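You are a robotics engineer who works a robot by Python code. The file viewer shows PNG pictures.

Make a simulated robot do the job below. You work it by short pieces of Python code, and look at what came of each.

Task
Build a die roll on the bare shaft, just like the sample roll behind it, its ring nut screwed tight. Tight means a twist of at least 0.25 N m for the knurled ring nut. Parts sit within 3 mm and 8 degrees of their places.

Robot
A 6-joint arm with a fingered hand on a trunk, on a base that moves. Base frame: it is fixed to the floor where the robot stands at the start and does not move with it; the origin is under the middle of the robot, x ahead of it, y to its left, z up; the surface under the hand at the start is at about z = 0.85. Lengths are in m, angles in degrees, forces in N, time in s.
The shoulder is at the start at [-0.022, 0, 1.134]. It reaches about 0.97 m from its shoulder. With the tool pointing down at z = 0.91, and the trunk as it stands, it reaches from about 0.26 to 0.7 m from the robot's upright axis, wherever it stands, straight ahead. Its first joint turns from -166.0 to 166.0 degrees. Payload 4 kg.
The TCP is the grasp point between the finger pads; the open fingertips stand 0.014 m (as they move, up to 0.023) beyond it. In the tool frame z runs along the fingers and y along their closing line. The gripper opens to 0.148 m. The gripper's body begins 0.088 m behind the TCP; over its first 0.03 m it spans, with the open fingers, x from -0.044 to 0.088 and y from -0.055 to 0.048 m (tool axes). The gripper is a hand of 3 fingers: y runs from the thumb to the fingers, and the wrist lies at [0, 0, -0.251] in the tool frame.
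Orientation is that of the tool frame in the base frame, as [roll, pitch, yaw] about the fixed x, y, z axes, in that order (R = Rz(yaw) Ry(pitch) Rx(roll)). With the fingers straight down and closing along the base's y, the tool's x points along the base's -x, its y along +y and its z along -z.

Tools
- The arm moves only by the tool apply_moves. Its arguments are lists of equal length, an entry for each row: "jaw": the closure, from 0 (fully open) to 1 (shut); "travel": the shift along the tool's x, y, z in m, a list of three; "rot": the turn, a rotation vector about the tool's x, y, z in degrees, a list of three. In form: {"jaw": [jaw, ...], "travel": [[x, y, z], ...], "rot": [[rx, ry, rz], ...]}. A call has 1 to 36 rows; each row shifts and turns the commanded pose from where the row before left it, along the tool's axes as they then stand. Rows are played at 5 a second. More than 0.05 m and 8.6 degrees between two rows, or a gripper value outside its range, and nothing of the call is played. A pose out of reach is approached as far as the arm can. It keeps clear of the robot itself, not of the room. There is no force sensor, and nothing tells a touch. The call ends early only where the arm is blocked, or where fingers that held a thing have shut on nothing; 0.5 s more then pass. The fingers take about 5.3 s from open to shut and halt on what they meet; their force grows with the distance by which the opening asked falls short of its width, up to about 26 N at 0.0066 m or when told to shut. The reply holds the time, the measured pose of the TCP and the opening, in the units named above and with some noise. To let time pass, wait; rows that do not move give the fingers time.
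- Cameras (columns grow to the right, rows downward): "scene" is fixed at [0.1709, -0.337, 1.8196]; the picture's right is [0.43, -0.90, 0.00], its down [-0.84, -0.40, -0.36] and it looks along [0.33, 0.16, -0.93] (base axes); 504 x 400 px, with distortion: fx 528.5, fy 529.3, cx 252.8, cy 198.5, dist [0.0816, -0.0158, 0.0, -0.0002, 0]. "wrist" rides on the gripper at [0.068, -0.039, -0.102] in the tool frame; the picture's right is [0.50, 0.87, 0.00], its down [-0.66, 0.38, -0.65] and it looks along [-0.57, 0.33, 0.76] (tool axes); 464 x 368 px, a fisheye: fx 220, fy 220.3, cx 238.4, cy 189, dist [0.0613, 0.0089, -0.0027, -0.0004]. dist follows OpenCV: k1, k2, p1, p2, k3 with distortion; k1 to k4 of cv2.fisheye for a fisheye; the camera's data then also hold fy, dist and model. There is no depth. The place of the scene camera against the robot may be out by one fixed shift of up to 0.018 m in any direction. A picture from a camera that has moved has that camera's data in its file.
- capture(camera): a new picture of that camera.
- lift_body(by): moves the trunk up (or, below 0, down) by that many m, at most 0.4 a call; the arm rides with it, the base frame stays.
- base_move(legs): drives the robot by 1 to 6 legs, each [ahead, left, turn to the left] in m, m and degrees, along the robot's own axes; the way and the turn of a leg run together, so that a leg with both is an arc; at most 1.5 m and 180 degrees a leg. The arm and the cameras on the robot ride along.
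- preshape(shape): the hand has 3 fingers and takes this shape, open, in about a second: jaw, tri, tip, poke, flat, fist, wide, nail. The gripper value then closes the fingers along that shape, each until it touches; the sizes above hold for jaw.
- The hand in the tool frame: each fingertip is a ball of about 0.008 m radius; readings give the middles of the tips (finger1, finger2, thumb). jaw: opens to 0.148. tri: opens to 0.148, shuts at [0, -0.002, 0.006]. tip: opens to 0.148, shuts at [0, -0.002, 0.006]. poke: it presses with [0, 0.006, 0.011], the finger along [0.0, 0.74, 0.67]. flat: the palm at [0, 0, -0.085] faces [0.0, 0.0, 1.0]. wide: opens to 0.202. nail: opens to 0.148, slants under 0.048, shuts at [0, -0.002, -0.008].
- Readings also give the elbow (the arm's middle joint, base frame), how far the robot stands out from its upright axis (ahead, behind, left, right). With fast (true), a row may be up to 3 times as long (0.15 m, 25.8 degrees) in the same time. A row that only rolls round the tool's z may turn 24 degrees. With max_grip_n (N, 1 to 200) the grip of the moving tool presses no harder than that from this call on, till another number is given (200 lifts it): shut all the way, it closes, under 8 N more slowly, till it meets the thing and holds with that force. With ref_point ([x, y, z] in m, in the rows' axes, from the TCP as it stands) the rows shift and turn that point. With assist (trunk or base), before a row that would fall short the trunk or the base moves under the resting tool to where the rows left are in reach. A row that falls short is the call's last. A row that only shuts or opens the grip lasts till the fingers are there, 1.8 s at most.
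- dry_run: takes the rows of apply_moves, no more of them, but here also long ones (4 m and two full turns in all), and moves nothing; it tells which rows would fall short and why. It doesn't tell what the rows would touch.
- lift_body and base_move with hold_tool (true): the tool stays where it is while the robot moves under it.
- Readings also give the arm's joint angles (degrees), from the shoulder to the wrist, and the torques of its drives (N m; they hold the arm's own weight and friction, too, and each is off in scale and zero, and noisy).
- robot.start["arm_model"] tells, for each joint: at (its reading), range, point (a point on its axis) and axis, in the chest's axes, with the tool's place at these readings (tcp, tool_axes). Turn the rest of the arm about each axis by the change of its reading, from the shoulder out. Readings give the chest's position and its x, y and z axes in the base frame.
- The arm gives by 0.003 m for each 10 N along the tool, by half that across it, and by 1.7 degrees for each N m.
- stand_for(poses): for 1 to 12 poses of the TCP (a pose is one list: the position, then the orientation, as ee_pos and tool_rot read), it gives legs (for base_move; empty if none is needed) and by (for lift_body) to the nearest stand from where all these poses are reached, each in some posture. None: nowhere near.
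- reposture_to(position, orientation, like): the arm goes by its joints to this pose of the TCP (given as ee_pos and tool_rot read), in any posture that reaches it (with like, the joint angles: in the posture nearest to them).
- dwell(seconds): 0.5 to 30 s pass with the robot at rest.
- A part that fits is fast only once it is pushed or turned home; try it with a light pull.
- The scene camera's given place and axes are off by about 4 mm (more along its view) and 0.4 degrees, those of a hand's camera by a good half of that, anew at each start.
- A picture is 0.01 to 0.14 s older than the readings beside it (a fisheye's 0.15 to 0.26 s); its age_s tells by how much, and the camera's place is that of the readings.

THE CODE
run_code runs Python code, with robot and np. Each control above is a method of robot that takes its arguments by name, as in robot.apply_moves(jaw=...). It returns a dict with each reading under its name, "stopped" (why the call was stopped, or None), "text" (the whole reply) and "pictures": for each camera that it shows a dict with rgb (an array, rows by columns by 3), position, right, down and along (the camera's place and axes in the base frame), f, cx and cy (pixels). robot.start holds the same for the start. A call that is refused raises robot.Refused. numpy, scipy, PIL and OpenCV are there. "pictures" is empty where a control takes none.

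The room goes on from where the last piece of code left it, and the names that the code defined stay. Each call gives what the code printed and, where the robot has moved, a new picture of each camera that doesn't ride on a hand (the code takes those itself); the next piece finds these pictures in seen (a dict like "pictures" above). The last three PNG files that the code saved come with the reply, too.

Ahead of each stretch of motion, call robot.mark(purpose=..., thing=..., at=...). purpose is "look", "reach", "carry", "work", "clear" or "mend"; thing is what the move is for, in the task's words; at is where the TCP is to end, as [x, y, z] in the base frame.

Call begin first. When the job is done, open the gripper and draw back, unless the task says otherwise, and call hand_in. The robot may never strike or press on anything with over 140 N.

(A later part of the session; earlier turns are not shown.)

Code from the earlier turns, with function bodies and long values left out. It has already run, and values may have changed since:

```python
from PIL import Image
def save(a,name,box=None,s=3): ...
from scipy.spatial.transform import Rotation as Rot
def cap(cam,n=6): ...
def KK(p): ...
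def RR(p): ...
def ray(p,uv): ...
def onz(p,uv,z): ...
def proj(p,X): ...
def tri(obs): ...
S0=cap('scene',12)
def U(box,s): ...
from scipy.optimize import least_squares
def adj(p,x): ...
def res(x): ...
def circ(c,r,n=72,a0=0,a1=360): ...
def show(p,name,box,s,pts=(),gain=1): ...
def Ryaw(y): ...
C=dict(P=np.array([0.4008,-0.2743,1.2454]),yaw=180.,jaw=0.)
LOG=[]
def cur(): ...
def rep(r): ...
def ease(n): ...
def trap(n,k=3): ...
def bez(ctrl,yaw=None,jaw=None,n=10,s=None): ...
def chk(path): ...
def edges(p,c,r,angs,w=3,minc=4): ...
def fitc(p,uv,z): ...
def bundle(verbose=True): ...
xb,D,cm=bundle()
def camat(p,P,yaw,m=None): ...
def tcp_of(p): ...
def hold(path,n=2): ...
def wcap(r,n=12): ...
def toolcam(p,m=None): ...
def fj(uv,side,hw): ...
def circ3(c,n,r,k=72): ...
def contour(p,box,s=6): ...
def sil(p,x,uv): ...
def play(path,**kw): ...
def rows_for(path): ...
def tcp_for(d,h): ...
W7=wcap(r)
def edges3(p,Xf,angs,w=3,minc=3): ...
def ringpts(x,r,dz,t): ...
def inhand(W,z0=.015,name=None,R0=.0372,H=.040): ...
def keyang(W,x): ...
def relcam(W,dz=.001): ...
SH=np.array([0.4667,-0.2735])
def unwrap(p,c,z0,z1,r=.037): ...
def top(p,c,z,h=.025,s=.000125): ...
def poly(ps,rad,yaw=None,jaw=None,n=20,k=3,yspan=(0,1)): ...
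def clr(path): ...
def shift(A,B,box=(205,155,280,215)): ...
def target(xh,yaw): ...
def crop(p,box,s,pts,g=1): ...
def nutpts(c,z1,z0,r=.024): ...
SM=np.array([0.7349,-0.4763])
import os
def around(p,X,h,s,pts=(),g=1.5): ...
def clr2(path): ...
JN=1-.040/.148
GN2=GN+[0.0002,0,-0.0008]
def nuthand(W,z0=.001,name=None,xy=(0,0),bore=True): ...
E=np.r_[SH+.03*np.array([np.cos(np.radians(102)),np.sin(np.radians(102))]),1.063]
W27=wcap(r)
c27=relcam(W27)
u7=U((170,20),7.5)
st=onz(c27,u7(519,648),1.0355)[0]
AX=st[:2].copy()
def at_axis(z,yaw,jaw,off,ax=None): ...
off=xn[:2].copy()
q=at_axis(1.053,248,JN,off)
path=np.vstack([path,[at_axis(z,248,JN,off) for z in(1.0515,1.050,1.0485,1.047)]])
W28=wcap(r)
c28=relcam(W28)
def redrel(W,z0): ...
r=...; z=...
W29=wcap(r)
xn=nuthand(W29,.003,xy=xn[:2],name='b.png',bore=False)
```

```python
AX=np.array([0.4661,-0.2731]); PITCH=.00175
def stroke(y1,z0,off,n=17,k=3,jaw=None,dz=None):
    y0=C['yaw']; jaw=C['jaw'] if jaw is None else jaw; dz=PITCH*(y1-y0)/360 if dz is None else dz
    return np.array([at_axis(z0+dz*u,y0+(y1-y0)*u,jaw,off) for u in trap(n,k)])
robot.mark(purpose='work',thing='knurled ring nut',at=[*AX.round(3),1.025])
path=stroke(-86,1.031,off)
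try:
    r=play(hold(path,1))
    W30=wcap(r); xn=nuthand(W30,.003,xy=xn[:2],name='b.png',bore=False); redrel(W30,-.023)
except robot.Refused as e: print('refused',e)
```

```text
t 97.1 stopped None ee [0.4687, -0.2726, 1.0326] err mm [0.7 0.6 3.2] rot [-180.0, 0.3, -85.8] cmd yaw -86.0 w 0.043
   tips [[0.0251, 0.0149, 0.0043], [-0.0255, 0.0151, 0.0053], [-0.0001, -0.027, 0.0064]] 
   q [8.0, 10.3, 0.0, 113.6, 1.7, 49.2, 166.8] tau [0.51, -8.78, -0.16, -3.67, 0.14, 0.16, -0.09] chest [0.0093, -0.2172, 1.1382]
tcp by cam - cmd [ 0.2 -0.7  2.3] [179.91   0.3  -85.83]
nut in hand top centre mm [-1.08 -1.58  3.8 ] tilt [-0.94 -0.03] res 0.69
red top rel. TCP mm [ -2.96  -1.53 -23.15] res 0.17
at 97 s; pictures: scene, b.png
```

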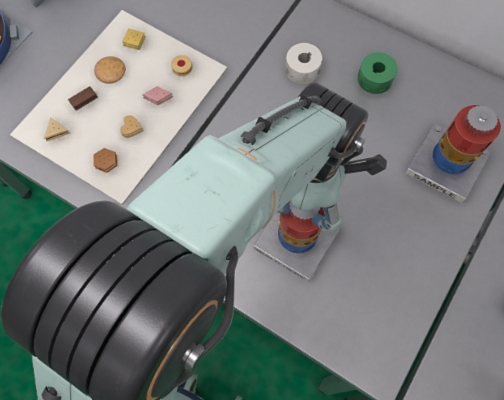

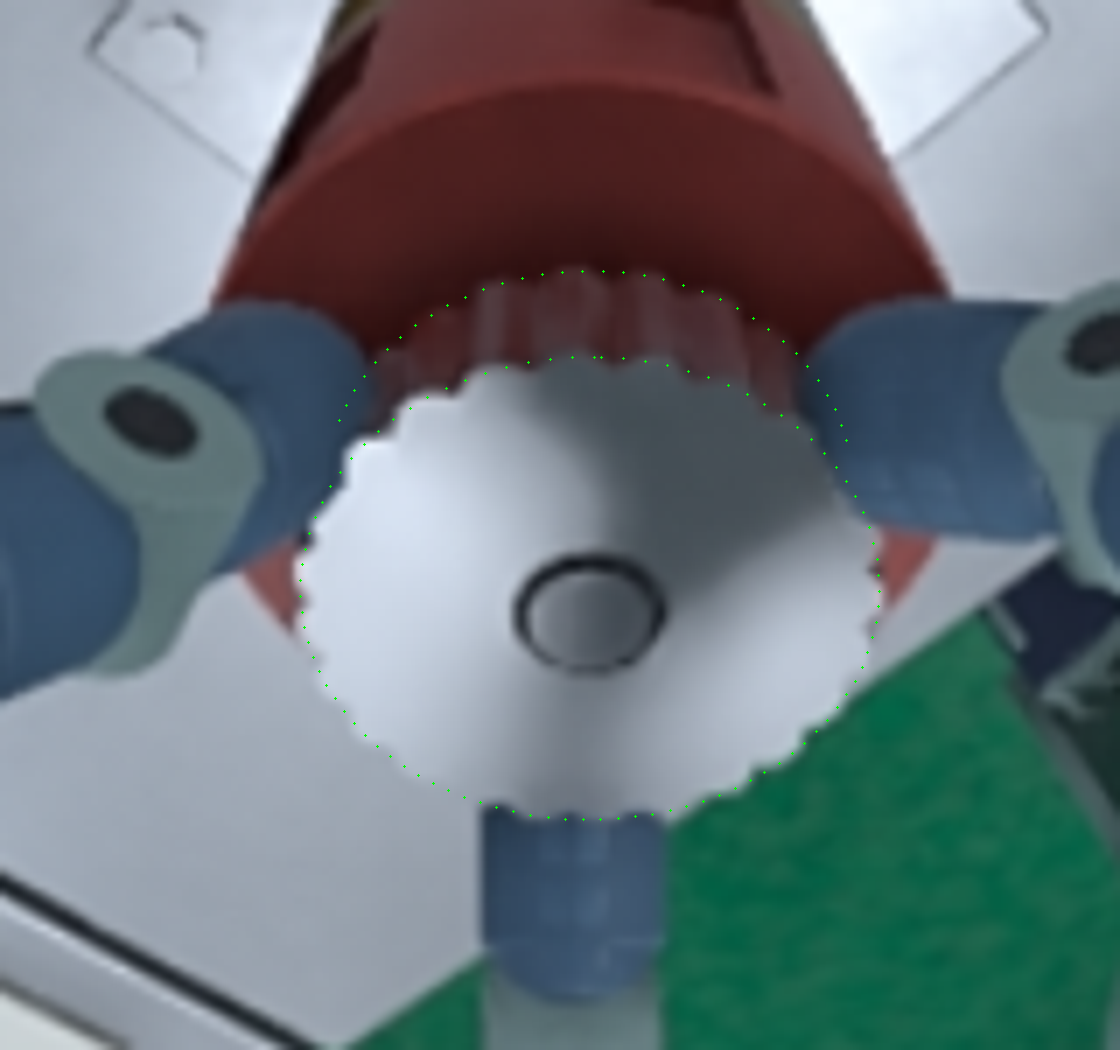

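```python
JO=1-.057/.148; Z2=(0,0)
def regrip(z,y1=248,n=17,**kw):
    c=cur(); rows=[np.r_[c[:4],JO]]
    e=at_axis(z,y1,JO,Z2)
    for u in trap(n,3):
        v=min(1,u*4); rows.append(np.r_[c[:3]+v*(e[:3]-c[:3]),c[3]+u*(y1-c[3]),JO])
    rows.append(np.r_[e[:4],JN])
    return play(np.array(rows),**kw)
def studview(W):
    q=camat(W,[0,0,0],-30); im=crop(q,(190,120,295,220),5.5,[],1.2); os.remove('t.png'); return im
r=regrip(1.0326)
W31=wcap(r); xn=nuthand(W31,.002,bore=False); redrel(W31,-.025)
assert r['stopped'] is None
r=play(hold(stroke(-86,1.0326,Z2),1))
W32=wcap(r); xn=nuthand(W32,.002,bore=False); redrel(W32,-.023)
Image.fromarray(np.vstack([np.hstack([studview(W29),studview(W30)]),np.hstack([studview(W31),studview(W32)])])).save('a.png')
```

```text
t 102.9 stopped None ee [0.467, -0.2729, 1.0333] err mm [0.9 0.2 0.7] rot [179.6, -0.1, -111.7] cmd yaw 248.0 w 0.0446
   tips [[0.0249, 0.0151, 0.0043], [-0.0248, 0.0145, 0.0051], [-0.0002, -0.028, 0.0061]] 
   q [7.8, 10.0, 0.0, 113.6, 1.2, 49.7, -166.9] tau [0.17, -9.65, -0.15, -4.7, 0.2, 0.21, -0.17] chest [0.0096, -0.2172, 1.1382]
tcp by cam - cmd [0.4 0.4 1.9] [ 1.7970e+02 -2.0000e-02 -1.1168e+02]
nut in hand top centre mm [ 0.27 -0.26  2.49] tilt [ 0.49 -0.62] res 0.7
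red top rel. TCP mm [-1.850e+00  1.000e-02 -2.433e+01] res 0.31
t 106.7 stopped None ee [0.4665, -0.2721, 1.0323] err mm [0.4 1.  1.3] rot [180.0, 0.1, -85.7] cmd yaw -86.0 w 0.0446
   tips [[0.0246, 0.0135, 0.0052], [-0.0248, 0.0145, 0.0051], [-0.0001, -0.0291, 0.0049]] 
   q [8.0, 10.0, 0.0, 114.0, 1.4, 49.0, 166.9] tau [0.9, -9.38, -0.14, -5.04, 0.12, 0.19, -0.09] chest [0.0094, -0.2171, 1.1382]
tcp by cam - cmd [0.4 0.5 1.1] [-1.7999e+02  1.6000e-01 -8.5800e+01]
nut in hand top centre mm [ 0.03 -0.03  2.58] tilt [-3.36  1.35] res 0.97
red top rel. TCP mm [ -1.77   0.12 -22.75] res 0.25
at 107 s; pictures: scene, a.png
```

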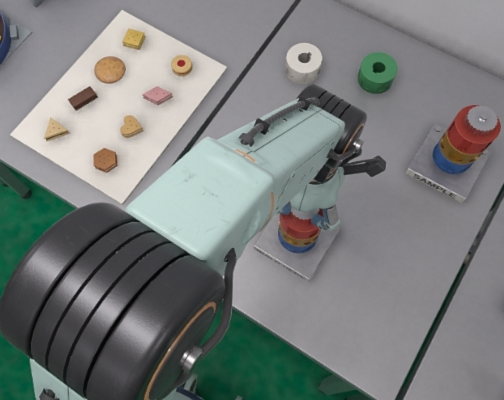

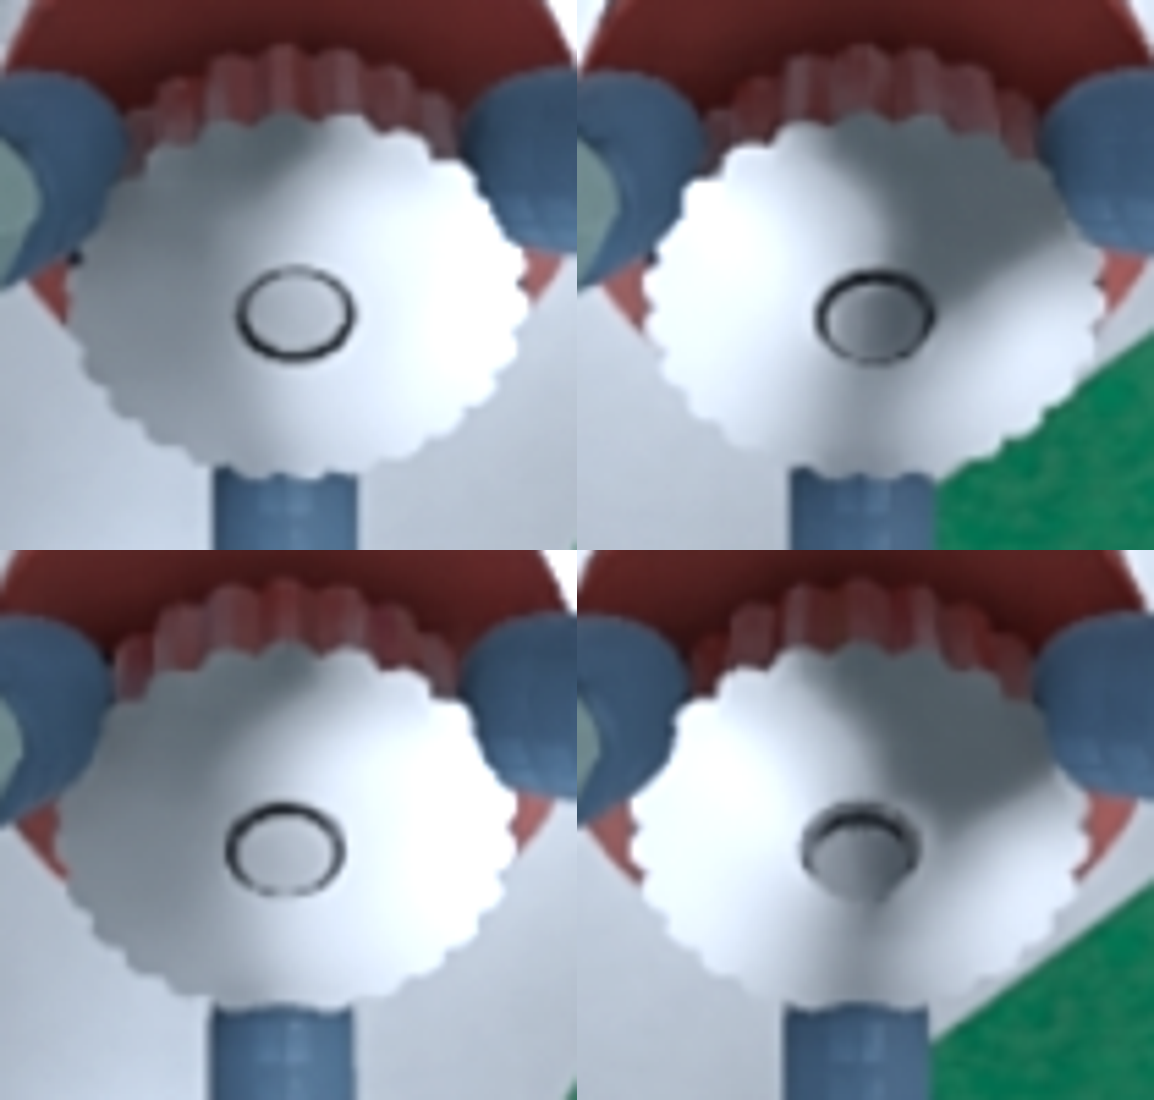

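```python
z=C['P'][2]+.0003
r=regrip(z); assert r['stopped'] is None
W33=wcap(r); xn=nuthand(W33,.002,bore=False); redrel(W33,-.023)
r=play(hold(stroke(-86,z,Z2),1))
W34=wcap(r); xn=nuthand(W34,.002,bore=False); redrel(W34,-.0215)
Image.fromarray(np.hstack([studview(W33),studview(W34)])).save('a.png')
c7r=relcam(W7); u,v=proj(c7r,[*SM,1.012])[0].round().astype(int); uu=U((u-25,v-25),10)
def zat(px,py,dr=0):
    d=ray(c7r,uu(999-px,999-py))[0]; L=np.linalg.norm(SM-c7r['position'][:2])-dr; return round(c7r['position'][2]+d[2]/np.hypot(d[0],d[1])*L,4)
print('sample: knurl top',zat(625,517),'knurl bottom',zat(582,625),zat(950,805),'stud tip',zat(795,540),'stud foot',zat(770,585),'hub foot',zat(885,812),zat(612,670))
```

```text
t 112.5 stopped None ee [0.4669, -0.2731, 1.032] err mm [0.8 0.  0.7] rot [179.8, 0.0, -112.0] cmd yaw 248.0 w 0.0433
   tips [[0.0247, 0.0158, 0.0045], [-0.0251, 0.0137, 0.0054], [-0.0001, -0.0291, 0.0049]] 
   q [7.9, 10.0, 0.0, 113.8, 1.4, 49.4, -166.9] tau [0.47, -9.56, -0.15, -4.88, -0.01, 0.21, -0.18] chest [0.0095, -0.2171, 1.1382]
tcp by cam - cmd [-0.3 -1.1  0.8] [ 1.7977e+02  5.0000e-02 -1.1196e+02]
nut in hand top centre mm [-0.31 -0.16  0.7 ] tilt [0.54 0.09] res 0.71
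red top rel. TCP mm [ -1.88   0.12 -23.89] res 0.24
t 116.3 stopped None ee [0.4674, -0.273, 1.0311] err mm [1.3 0.1 1.4] rot [180.0, 0.0, -85.9] cmd yaw -86.0 w 0.0438
   tips [[0.0248, 0.0137, 0.0048], [-0.0254, 0.0143, 0.0045], [-0.0001, -0.0291, 0.0049]] 
   q [7.8, 10.1, 0.0, 114.1, 1.2, 48.8, 167.4] tau [0.66, -9.12, -0.23, -4.89, 0.09, 0.14, -0.11] chest [0.0094, -0.2171, 1.1382]
tcp by cam - cmd [-0.3  0.5  0.9] [ 1.799e+02 -2.000e-02 -8.603e+01]
nut in hand top centre mm [-0.24 -0.11  1.26] tilt [-0.3  0.3] res 0.75
red top rel. TCP mm [ -1.68   0.12 -21.44] res 0.19
sample: knurl top 1.0307 knurl bottom 1.0168 1.0172 stud tip 1.0364 stud foot 1.0304 hub foot 1.0128 1.0133
at 116 s; pictures: scene, a.png
```

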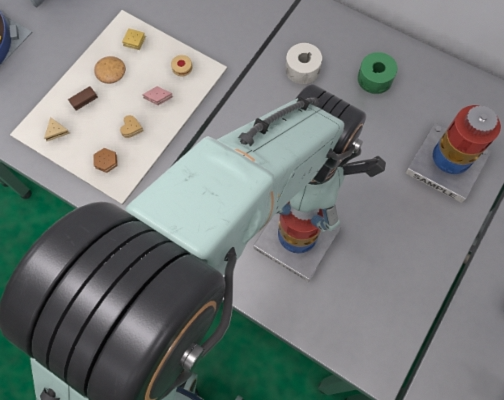

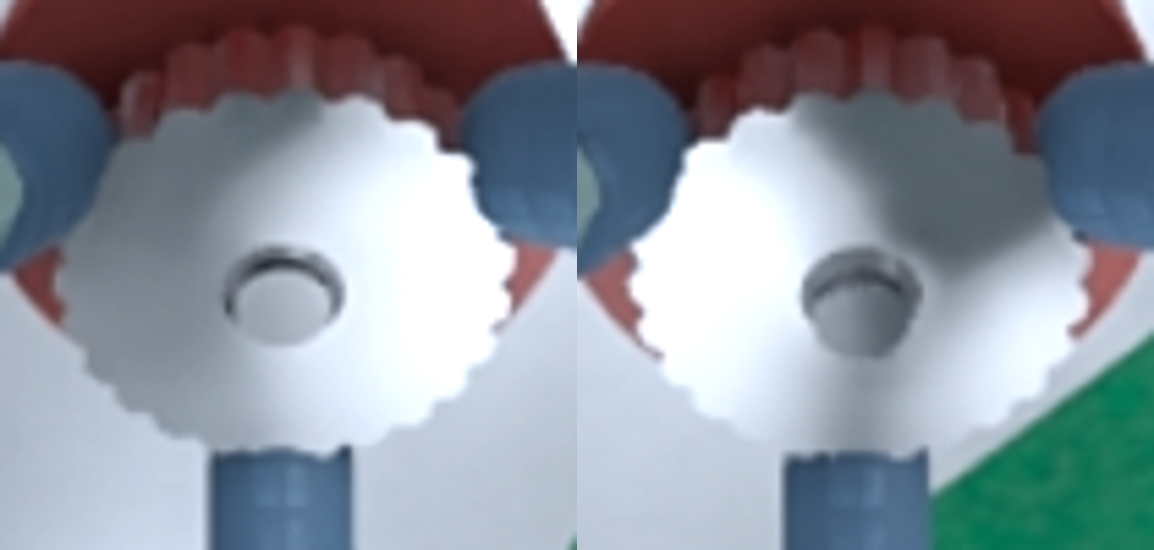

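```python
z=C['P'][2]-.0002
r=regrip(z); assert r['stopped'] is None
W35=wcap(r)
r=play(stroke(28,z,Z2,n=12))
for y in(-10,-48,-86):
    if r['stopped'] or r['joint torques'][6]>0.03: break
    r=play(stroke(y,C['P'][2],Z2,n=3,k=1))
W36=wcap(r); xn=nuthand(W36,.002,bore=False); redrel(W36,-.02)
Image.fromarray(np.hstack([studview(W35),studview(W36)])).save('a.png')
```

```text
t 122.3 stopped None ee [0.4674, -0.2733, 1.0308] err mm [ 1.3 -0.2  1.3] rot [179.8, 0.1, -111.8] cmd yaw 248.0 w 0.0452
   tips [[0.0257, 0.0152, 0.0055], [-0.0254, 0.0143, 0.0045], [-0.0001, -0.0291, 0.0049]] 
   q [8.0, 10.2, 0.0, 114.0, 1.5, 49.0, -167.1] tau [0.32, -9.74, -0.27, -4.97, -0.01, 0.03, -0.16] chest [0.0095, -0.2171, 1.1382]
tcp by cam - cmd [-0.4 -0.2 -0. ] [ 179.8     0.25 -111.92]
t 125.1 stopped None ee [0.4671, -0.274, 1.0312] err mm [ 1.  -0.9  2.8] rot [-179.8, 0.2, 28.1] cmd yaw 28.0 w 0.0451
   tips [[0.0245, 0.0136, 0.0047], [-0.0254, 0.0143, 0.0045], [-0.0001, -0.0291, 0.0049]] 
   q [7.9, 10.4, 0.0, 113.9, 1.3, 49.0, 53.3] tau [-0.76, -10.68, -0.18, -4.84, 0.63, 0.29, -0.12] chest [0.0096, -0.2174, 1.1382]
t 126.1 stopped None ee [0.4669, -0.2741, 1.0309] err mm [ 0.8 -1.   2.7] rot [179.8, -0.2, -9.8] cmd yaw -10.0 w 0.0451
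   tips [[0.0245, 0.0136, 0.0047], [-0.0254, 0.0143, 0.0045], [-0.0001, -0.0291, 0.0049]] 
   q [7.7, 10.2, 0.0, 114.2, 1.0, 48.5, 91.4] tau [0.2, -9.82, -0.16, -5.03, 0.47, 0.21, -0.07] chest [0.0095, -0.2174, 1.1382]
t 127.2 stopped None ee [0.4656, -0.2734, 1.0295] err mm [-0.5 -0.3  1.5] rot [180.0, 0.1, -48.0] cmd yaw -48.0 w 0.0448
   tips [[0.0245, 0.0136, 0.0047], [-0.0248, 0.0151, 0.0052], [-0.0001, -0.0291, 0.0049]] 
   q [7.9, 10.2, 0.0, 114.3, 1.3, 48.5, 129.3] tau [0.23, -9.63, -0.16, -4.65, -0.13, -0.07, -0.13] chest [0.0094, -0.2171, 1.1382]
t 128.3 stopped None ee [0.4656, -0.2732, 1.0294] err mm [-0.5 -0.1  1.6] rot [-180.0, 0.1, -85.7] cmd yaw -86.0 w 0.0448
   tips [[0.0245, 0.0136, 0.0047], [-0.0248, 0.0151, 0.0052], [-0.0001, -0.0291, 0.0049]] 
   q [7.9, 10.2, 0.0, 114.3, 1.3, 48.5, 167.0] tau [0.31, -10.26, -0.14, -5.11, -0.1, 0.1, -0.11] chest [0.0095, -0.2171, 1.1382]
tcp by cam - cmd [ 0.5 -0.4  1.5] [-1.7997e+02  1.0000e-02 -8.5800e+01]
nut in hand top centre mm [-0.19  0.05  1.6 ] tilt [-0.01  0.2 ] res 0.61
red top rel. TCP mm [ -1.84   0.25 -19.64] res 0.17
at 128 s; pictures: scene, a.png
```

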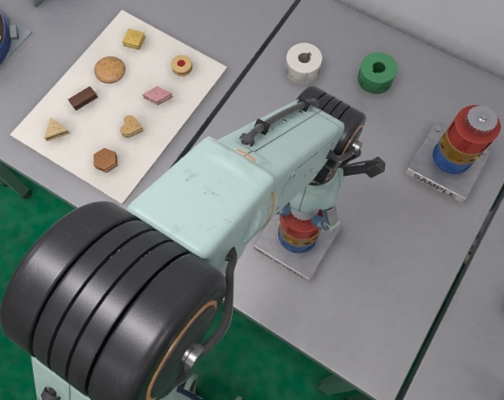

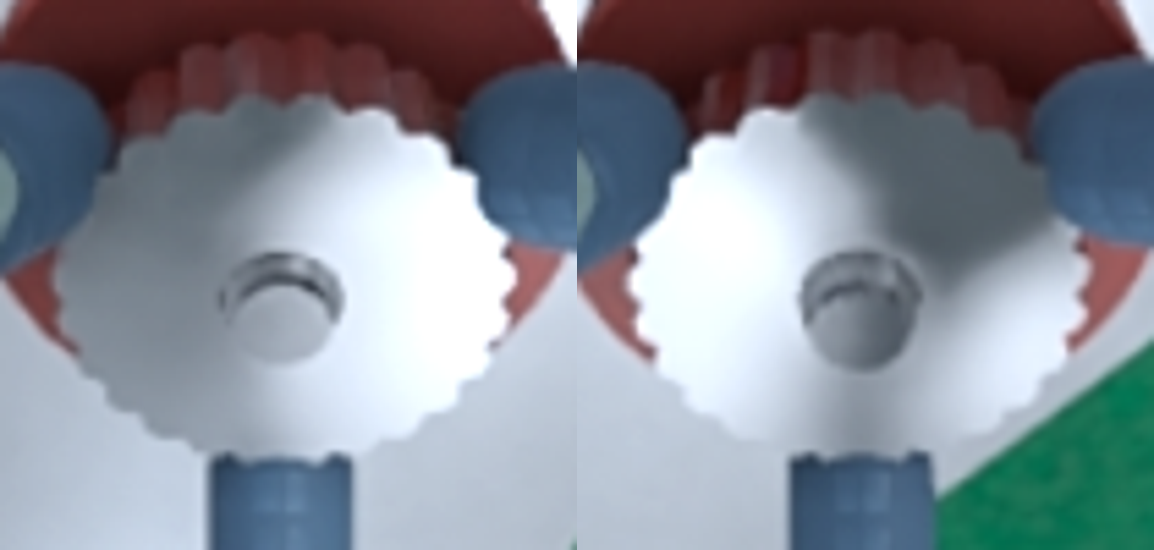

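```python
z=C['P'][2]-.0003
r=regrip(z,y1=170,n=13,max_grip_n=18); assert r['stopped'] is None
W37=wcap(r)
while C['yaw']>-66:
    r=play(stroke(C['yaw']-20,C['P'][2],Z2,n=2,k=1))
    if r['stopped'] or r['joint torques'][6]>-0.02: break
W38=wcap(r); xn=nuthand(W38,.002,bore=False); redrel(W38,-.02)
Image.fromarray(np.hstack([studview(W37),studview(W38)])).save('a.png')
```

```text
t 133.3 stopped None ee [0.4662, -0.2726, 1.0285] err mm [0.1 0.5 1. ] rot [180.0, 0.0, 170.3] cmd yaw 170.0 w 0.0454
   tips [[0.0235, 0.0138, 0.0047], [-0.0242, 0.014, 0.005], [0.0005, -0.0284, 0.005]] 
   q [7.9, 10.2, 0.0, 114.3, 1.4, 48.4, -89.0] tau [0.66, -9.91, -0.21, -4.72, 0.04, 0.15, -0.15] chest [0.0095, -0.2171, 1.1382]
tcp by cam - cmd [ 0.6 -0.2 -0.4] [1.7978e+02 6.0000e-02 1.7013e+02]
t 134.6 stopped None ee [0.4663, -0.2725, 1.0287] err mm [0.2 0.6 1.3] rot [180.0, 0.0, 150.2] cmd yaw 150.0 w 0.0452
   tips [[0.0235, 0.0138, 0.0047], [-0.0242, 0.014, 0.005], [0.0005, -0.0284, 0.005]] 
   q [7.9, 10.2, 0.0, 114.3, 1.4, 48.4, -68.9] tau [0.42, -11.42, -0.25, -6.06, -0.03, 0.13, -0.12] chest [0.0096, -0.2171, 1.1381]
t 135.5 stopped None ee [0.4664, -0.2725, 1.0285] err mm [0.3 0.6 1.2] rot [179.9, 0.0, 130.0] cmd yaw 130.0 w 0.0452
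   tips [[0.0235, 0.0138, 0.0047], [-0.0242, 0.014, 0.005], [0.0, -0.0298, 0.0049]] 
   q [7.9, 10.3, 0.0, 114.3, 1.4, 48.3, -48.7] tau [0.42, -10.42, -0.1, -5.81, 0.07, -0.04, -0.1] chest [0.0095, -0.2171, 1.1382]
t 136.2 stopped None ee [0.4666, -0.2725, 1.0286] err mm [0.5 0.6 1.4] rot [179.9, -0.1, 110.1] cmd yaw 110.0 w 0.0452
   tips [[0.0235, 0.0138, 0.0047], [-0.0249, 0.0142, 0.0047], [0.0, -0.0298, 0.0049]] 
   q [7.8, 10.2, 0.0, 114.3, 1.3, 48.4, -28.7] tau [0.48, -11.18, -0.16, -6.16, 0.02, -0.13, -0.11] chest [0.0097, -0.2171, 1.1382]
t 137.3 stopped None ee [0.4667, -0.2725, 1.0285] err mm [0.6 0.6 1.4] rot [-180.0, 0.1, 90.3] cmd yaw 90.0 w 0.0452
   tips [[0.0235, 0.0138, 0.0047], [-0.0249, 0.0142, 0.0047], [0.0, -0.0298, 0.0049]] 
   q [7.8, 10.3, 0.0, 114.3, 1.2, 48.4, -8.8] tau [0.46, -11.53, -0.29, -6.25, 0.04, -0.21, -0.15] chest [0.0097, -0.2171, 1.1382]
t 138.1 stopped None ee [0.4683, -0.2727, 1.0289] err mm [2.2 0.4 1.9] rot [179.9, 0.1, 70.2] cmd yaw 70.0 w 0.0449
   tips [[0.0235, 0.0138, 0.0047], [-0.0249, 0.0142, 0.0047], [0.0, -0.0298, 0.0049]] 
   q [7.8, 10.3, 0.0, 114.2, 1.1, 48.5, 11.3] tau [0.35, -12.04, -0.2, -6.82, 0.01, -0.35, -0.13] chest [0.0098, -0.2172, 1.1381]
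t 139.1 stopped None ee [0.4682, -0.2727, 1.0288] err mm [2.1 0.4 1.9] rot [180.0, 0.2, 50.2] cmd yaw 50.0 w 0.0449
   tips [[0.0235, 0.0138, 0.0047], [-0.0249, 0.0142, 0.0047], [0.0, -0.0298, 0.0049]] 
   q [7.7, 10.4, 0.0, 114.1, 1.1, 48.6, 31.4] tau [-0.68, -12.29, -0.28, -6.46, 0.67, -0.07, -0.05] chest [0.0099, -0.2174, 1.1382]
t 139.8 stopped None ee [0.4679, -0.2728, 1.0288] err mm [1.8 0.3 2. ] rot [-180.0, 0.4, 30.5] cmd yaw 30.0 w 0.0448
   tips [[0.026, 0.0122, 0.005], [-0.0237, 0.0153, 0.0051], [0.0001, -0.0275, 0.0044]] 
   q [7.7, 10.4, 0.0, 114.1, 1.1, 48.7, 51.2] tau [-0.58, -12.52, -0.08, -6.36, 0.9, 0.04, -0.01] chest [0.0099, -0.2175, 1.1382]
tcp by cam - cmd [-1.8  0.6  2.3] [-179.98    0.35   30.35]
nut in hand top centre mm [-0.8  -0.12  1.06] tilt [0.48 0.59] res 0.72
red top rel. TCP mm [ -0.55  -0.27 -18.14] res 0.34
at 140 s; pictures: scene, a.png
```

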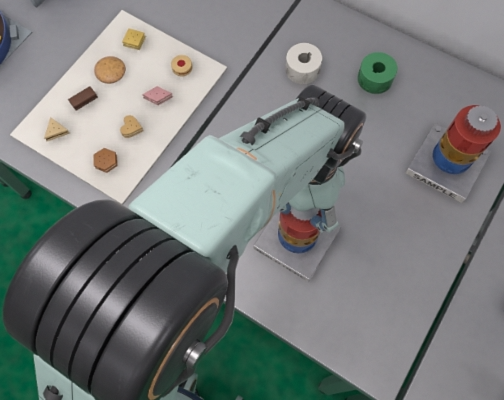

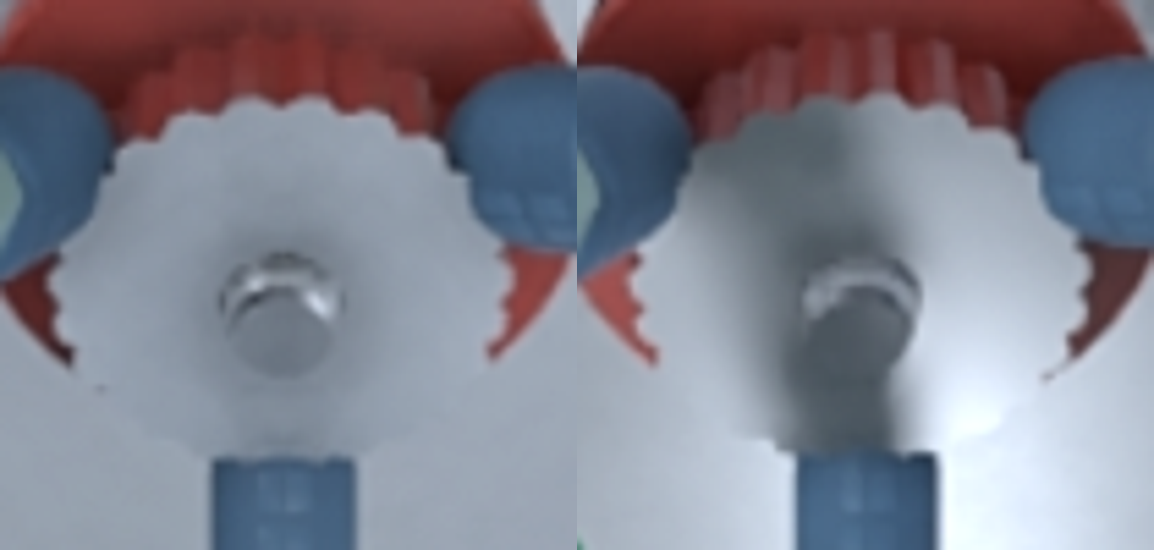

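```python
t0=np.mean([r_['joint torques'][6] for c_,r_ in LOG[:30]]); print('zero',t0,np.std([r_['joint torques'][6] for c_,r_ in LOG[:30]]))
def knurl(W,x):
    q=camat(W,[0,0,0],-30); t=np.radians(np.arange(0,360,.5)); uv=proj(q,ringpts(np.r_[x[:3],0,0],.0236,0,t))
    tt,e,n=edges3(q,lambda t:ringpts(np.r_[x[:3],0,0],.0236,0,t),np.degrees(t),2.5)
    P=onz(q,e,x[2])-x[:3]; a_=np.arctan2(P[:,1],P[:,0]); rr=np.hypot(P[:,0],P[:,1]); rr=np.clip(rr-np.median(rr),-.001,.001)
    c={k:(rr*np.exp(1j*k*a_)).mean() for k in range(18,34)}; k=max(c,key=lambda k:abs(c[k])); return k,round(np.degrees(np.angle(c[k]))/k,1)
print(knurl(W37,nuthand(W37,.002,bore=False)),knurl(W38,xn))
vs=[studview(W38)]
for i in range(5):
    r=play(stroke(C['yaw']-7,C['P'][2],Z2,n=2,k=1,dz=-.0002))
    W39=wcap(r,6); xn=nuthand(W39,.002,bore=False); print('net',round(r['joint torques'][6]-t0,2),'knurl',knurl(W39,xn)); vs.append(studview(W39))
    if r['stopped'] or r['joint torques'][6]-t0>0.45: break
while len(vs)<6: vs.append(vs[-1]*0)
Image.fromarray(np.vstack([np.hstack(vs[:3]),np.hstack(vs[3:])])).save('a.png')
```

```text
zero -0.13799999999999998 0.02039607805437114
nut in hand top centre mm [-0.28  0.08  2.4 ] tilt [ 0.05 -0.52] res 0.73
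(24, np.float64(-7.0)) (24, np.float64(-5.3))
t 140.6 stopped None ee [0.4678, -0.273, 1.0288] err mm [1.7 0.1 2.2] rot [180.0, 0.3, 23.4] cmd yaw 23.0 w 0.045
   tips [[0.026, 0.0122, 0.005], [-0.0237, 0.0153, 0.0051], [0.0, -0.0289, 0.005]] 
   q [7.7, 10.4, 0.0, 114.1, 1.0, 48.7, 58.2] tau [-0.58, -12.59, -0.19, -6.43, 0.99, 0.02, 0.09] chest [0.0098, -0.2175, 1.1382]
tcp by cam - cmd [0.1 1.1 1.9] [179.95   0.38  23.45]
nut in hand top centre mm [-0.26 -0.04  1.61] tilt [-0.22 -0.47] res 0.79
net 0.23 knurl (24, np.float64(-4.2))
t 141.4 stopped None ee [0.4661, -0.2729, 1.029] err mm [0.  0.2 2.6] rot [179.8, 0.2, 16.7] cmd yaw 16.0 w 0.045
   tips [[0.026, 0.0122, 0.005], [-0.0237, 0.0153, 0.0051], [0.0, -0.0289, 0.005]] 
   q [7.8, 10.4, 0.0, 114.1, 1.1, 48.6, 64.8] tau [0.39, -11.46, -0.17, -6.56, 0.87, -0.17, 0.12] chest [0.0095, -0.2172, 1.1382]
tcp by cam - cmd [0.2 0.3 1.3] [179.95   0.27  16.79]
nut in hand top centre mm [-0.29 -0.09  1.32] tilt [ 0.48 -0.55] res 0.79
net 0.26 knurl (24, np.float64(-3.0))
t 142.1 stopped None ee [0.466, -0.273, 1.0291] err mm [-0.1  0.1  2.9] rot [-179.9, 0.1, 10.2] cmd yaw 9.0 w 0.045
   tips [[0.026, 0.0122, 0.005], [-0.0237, 0.0153, 0.0051], [0.0, -0.0289, 0.005]] 
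   q [7.9, 10.4, 0.0, 114.1, 1.1, 48.7, 71.3] tau [0.88, -12.24, -0.22, -6.84, 0.63, -0.36, 0.16] chest [0.0097, -0.2172, 1.1381]
tcp by cam - cmd [ 0.9 -1.   2.1] [179.94   0.26   9.99]
nut in hand top centre mm [0.15 0.04 1.9 ] tilt [-0.05 -0.61] res 0.74
net 0.3 knurl (24, np.float64(-2.4))
t 142.7 stopped None ee [0.4663, -0.273, 1.0289] err mm [0.2 0.1 2.9] rot [180.0, 0.1, 2.9] cmd yaw 2.0 w 0.045
   tips [[0.025, 0.0147, 0.0049], [-0.0251, 0.0137, 0.0057], [0.0, -0.0289, 0.005]] 
   q [7.9, 10.4, 0.0, 114.2, 1.2, 48.5, 78.5] tau [0.72, -11.68, -0.2, -5.95, 0.44, -0.13, 0.1] chest [0.0097, -0.2171, 1.1382]
tcp by cam - cmd [0.3 1.2 2.8] [179.91   0.19   2.91]
nut in hand top centre mm [-0.39  0.16  2.11] tilt [3.56 1.92] res 0.91
net 0.24 knurl (24, np.float64(-4.7))
t 143.3 stopped None ee [0.4662, -0.2729, 1.0288] err mm [0.1 0.2 3. ] rot [179.9, 0.1, -4.1] cmd yaw -5.0 w 0.045
   tips [[0.0249, 0.0129, 0.0045], [-0.0229, 0.0138, 0.005], [0.0, -0.0289, 0.005]] 
   q [7.9, 10.3, 0.0, 114.2, 1.2, 48.4, 85.4] tau [0.68, -11.67, -0.15, -6.1, 0.77, -0.29, 0.2] chest [0.0096, -0.2171, 1.1382]
tcp by cam - cmd [0.7 0.7 1.5] [ 1.7996e+02  1.2000e-01 -4.0600e+00]
nut in hand top centre mm [-0.11  0.08  2.06] tilt [ 0.51 -0.27] res 0.75
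net 0.34 knurl (24, np.float64(-4.2))
at 143 s; pictures: scene, a.png
```

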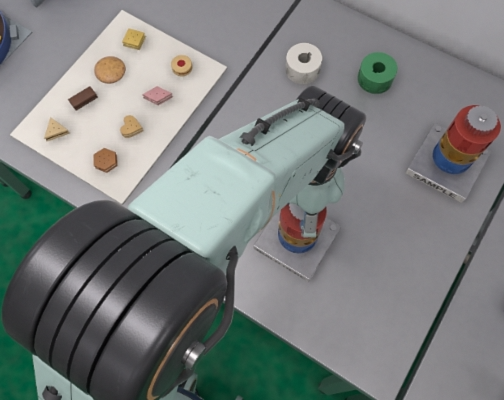

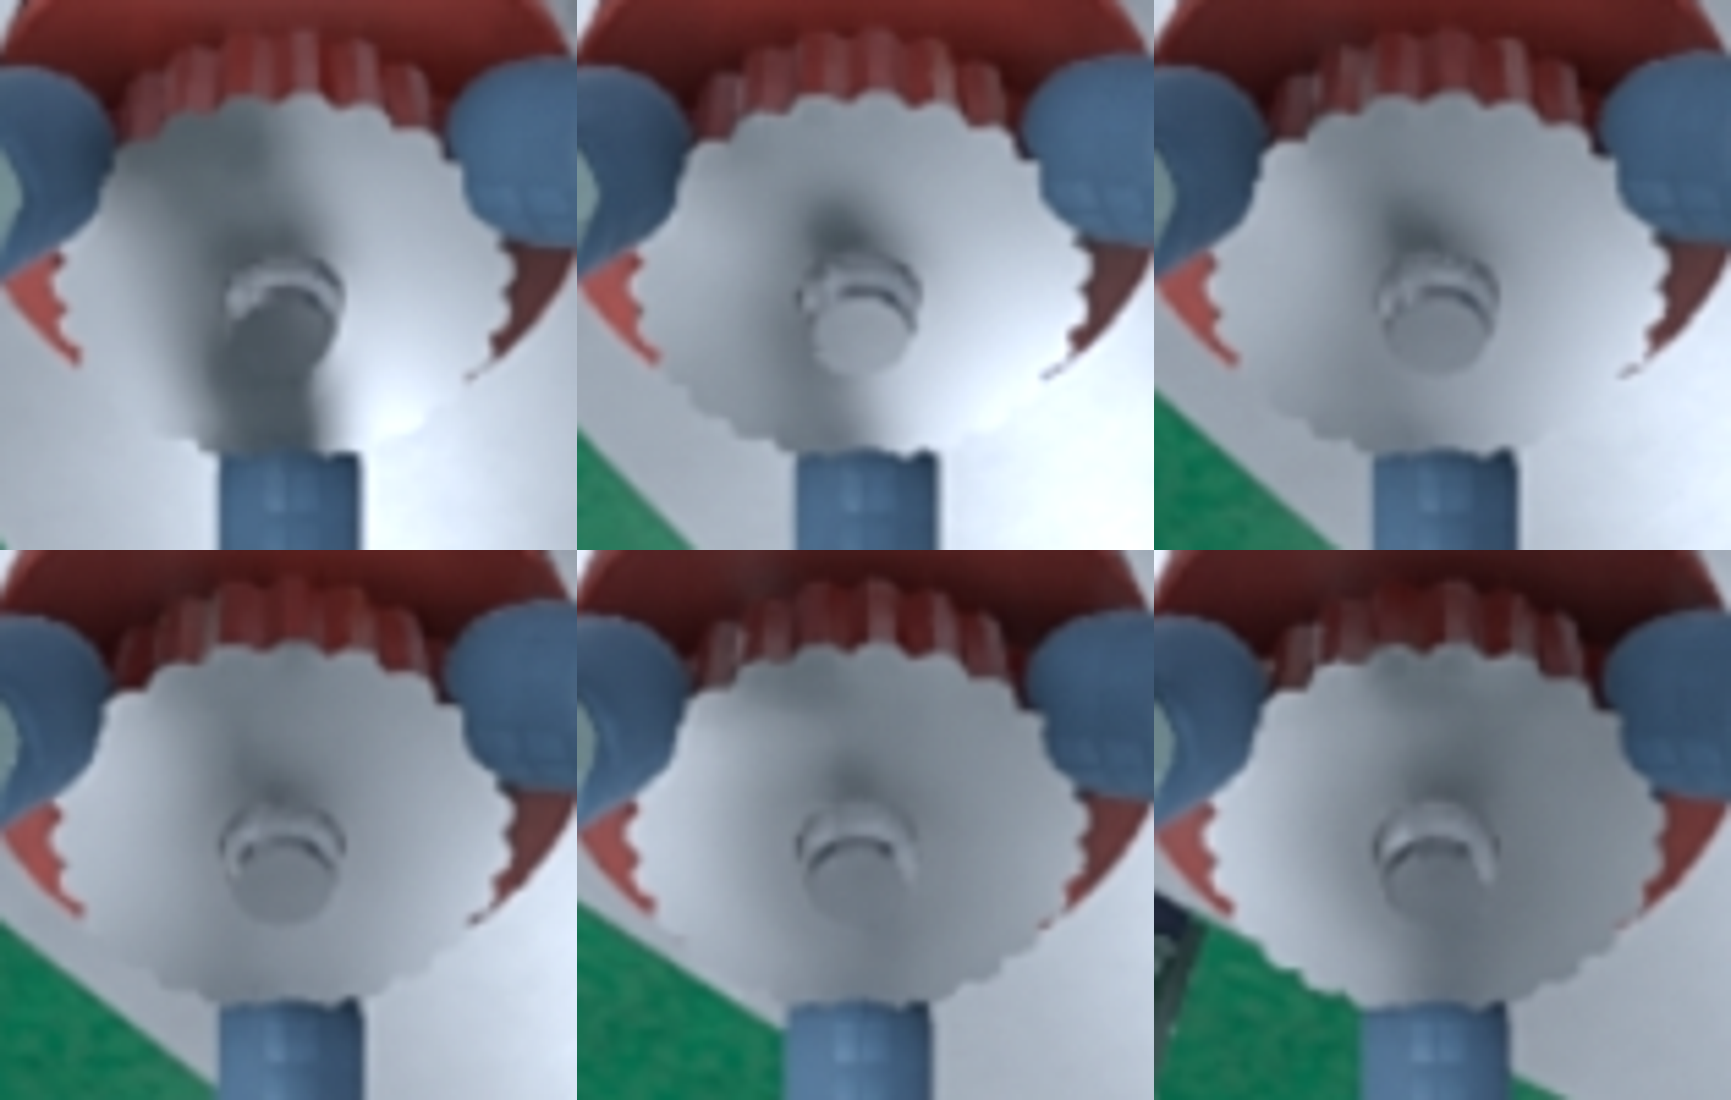

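```python
vs=[]
for i in range(3):
    r=play(stroke(C['yaw']-11,C['P'][2],Z2,n=3,k=1,dz=0))
    W40=wcap(r,6); xn=nuthand(W40,.002,bore=False); print('net',round(r['joint torques'][6]-t0,2),'knurl',knurl(W40,xn)); vs.append(studview(W40))
    if r['stopped'] or r['joint torques'][6]-t0>0.46: break
Image.fromarray(np.hstack(vs)).save('a.png')
show(relcam(W40),'b.png',(0,0,464,368),2.2)
```

```text
t 144.3 stopped None ee [0.4682, -0.2731, 1.0283] err mm [2.1 0.  2.5] rot [180.0, 0.0, -15.0] cmd yaw -16.0 w 0.0456
   tips [[0.025, 0.0111, 0.0056], [-0.0241, 0.0166, 0.0055], [0.0, -0.0289, 0.005]] 
   q [7.8, 10.4, 0.0, 114.2, 1.2, 48.4, 96.4] tau [0.41, -10.85, -0.19, -5.53, 1.13, 0.6, 0.29] chest [0.0105, -0.2169, 1.1384]
tcp by cam - cmd [1.  0.  1.6] [ 1.7985e+02  2.0000e-02 -1.4910e+01]
nut in hand top centre mm [ 0.41 -0.22  2.31] tilt [ 0.3  -0.48] res 0.77
net 0.43 knurl (24, np.float64(3.7))
t 145.5 stopped None ee [0.4656, -0.2742, 1.0293] err mm [-0.5 -1.1  3.5] rot [179.9, -0.2, -25.9] cmd yaw -27.0 w 0.0446
   tips [[0.0214, 0.0174, 0.0055], [-0.0277, 0.0092, 0.0046], [0.0, -0.0289, 0.005]] 
   q [7.9, 10.1, 0.0, 114.4, 1.2, 48.2, 107.3] tau [-0.06, -9.96, -0.15, -5.2, 0.95, 0.11, 0.26] chest [0.0077, -0.2175, 1.1393]
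tcp by cam - cmd [-1.  -0.8  3.5] [ 1.800e+02 -1.400e-01 -2.585e+01]
nut in hand top centre mm [-0.55  0.39  0.45] tilt [-0.32  0.68] res 0.81
net 0.4 knurl (24, np.float64(0.4))
t 146.5 stopped None ee [0.465, -0.2725, 1.029] err mm [-1.1  0.6  3.2] rot [179.9, 0.0, -36.9] cmd yaw -38.0 w 0.0447
   tips [[0.0255, 0.0131, 0.0046], [-0.0245, 0.0132, 0.0052], [0.0, -0.0289, 0.005]] 
   q [7.8, 10.2, 0.0, 114.2, 1.2, 48.7, 118.4] tau [0.69, -10.25, -0.16, -6.27, 1.0, -0.71, 0.28] chest [0.0073, -0.2173, 1.1392]
tcp by cam - cmd [-0.6 -0.8  4.1] [ 1.7986e+02  1.4000e-01 -3.6870e+01]
nut in hand top centre mm [ 0.58 -0.23  0.25] tilt [0.16 0.38] res 0.79
net 0.42 knurl (24, np.float64(-5.6))
at 146 s; pictures: scene, a.png, b.png
```

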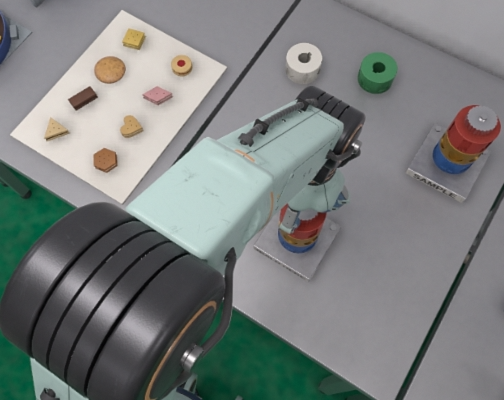

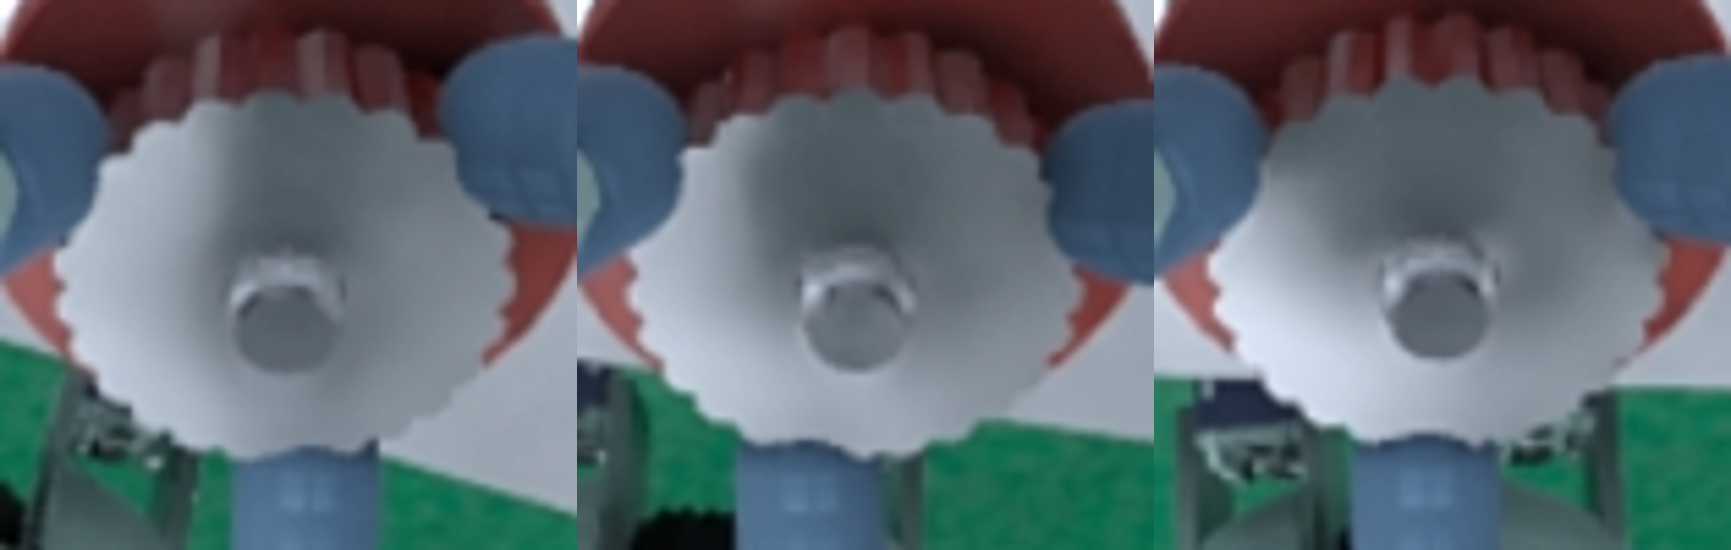

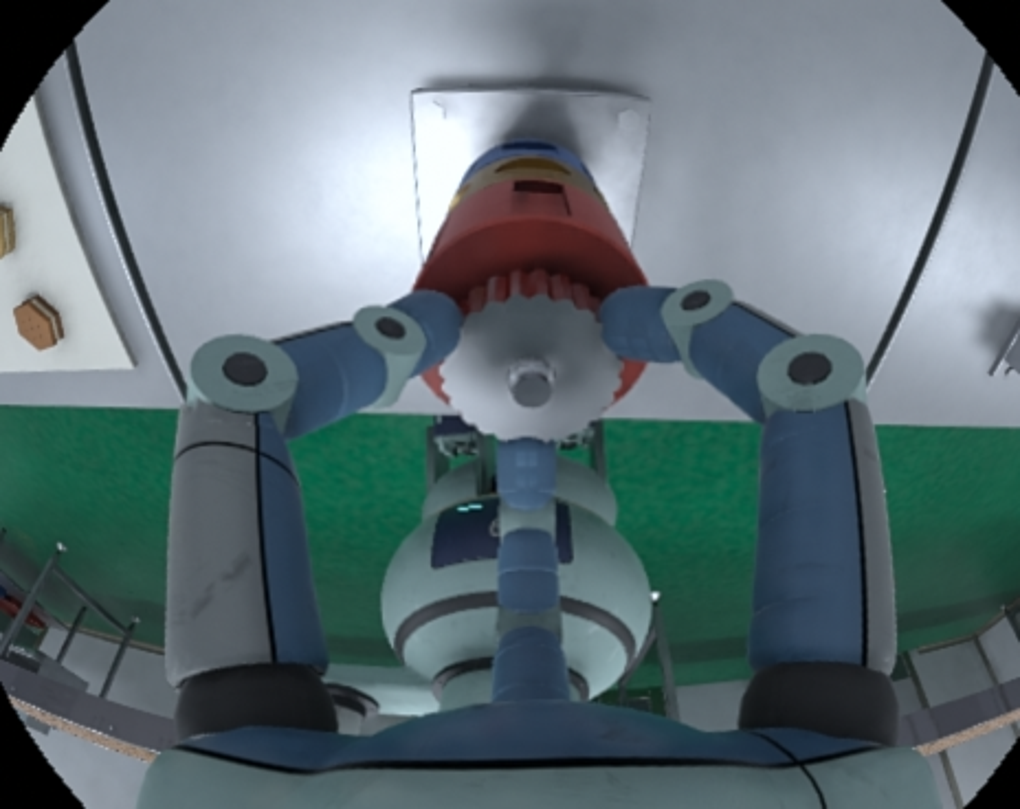

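```python
robot.mark(purpose='clear',thing='die roll',at=[0.46,-0.17,1.17])
r=play(np.array([np.r_[C['P'],C['yaw'],1-.062/.148]]))
path=poly([[*AX,1.13],[0.46,-0.17,1.17]],[(.05,.06)],jaw=0.0,n=15,k=4)
r=play(hold(path,2))
W41=wcap(r); c41=relcam(W41); S7=cap('scene',12); s7=adj(S7,xb[:6])
def rollpts(c): return [circ([*c,z],.037) for z in(.887,.928,.969,1.0105)]+[circ([*c,1.029],.024,48),circ([*c,1.0355],.005,12)]
show(s7,'a.png',(210,30,504,300),4)
show(c41,'b.png',(0,0,464,368),2.5,rollpts(AX))
d=np.abs(S7['rgb'].astype(float)-S0['rgb']).sum(2); save(np.clip(d*3,0,255).astype(np.uint8),'c.png',None,2)
```

```text
t 148.1 stopped None ee [0.4664, -0.2732, 1.029] err mm [ 0.3 -0.1  3.2] rot [-180.0, 0.2, -37.8] cmd yaw -38.0 w 0.0639
   tips [[0.0344, 0.0189, 0.0057], [-0.0335, 0.0188, 0.0058], [0.0, -0.0394, 0.0055]] 
   q [7.9, 10.4, 0.0, 114.2, 1.4, 48.6, 119.1] tau [0.34, -9.46, -0.15, -4.52, 0.0, -0.03, -0.14] chest [0.0077, -0.2173, 1.1393]
t 151.6 stopped None ee [0.4607, -0.1705, 1.1729] err mm [ 0.7 -0.5  2.9] rot [-180.0, 0.1, -37.8] cmd yaw -38.0 w 0.1469
   tips [[0.0714, 0.0415, 0.006], [-0.071, 0.041, 0.0055], [-0.0001, -0.0824, 0.006]] 
   q [-7.0, 0.3, 0.0, 101.8, -0.8, 71.0, 135.0] tau [0.48, -8.04, -0.26, -5.4, 0.12, -0.01, -0.17] chest [0.0076, -0.2173, 1.1393]
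tcp by cam - cmd [-0.7  1.1  2.2] [179.94   0.27 -37.81]
at 152 s; pictures: scene, a.png, b.png, c.png
```

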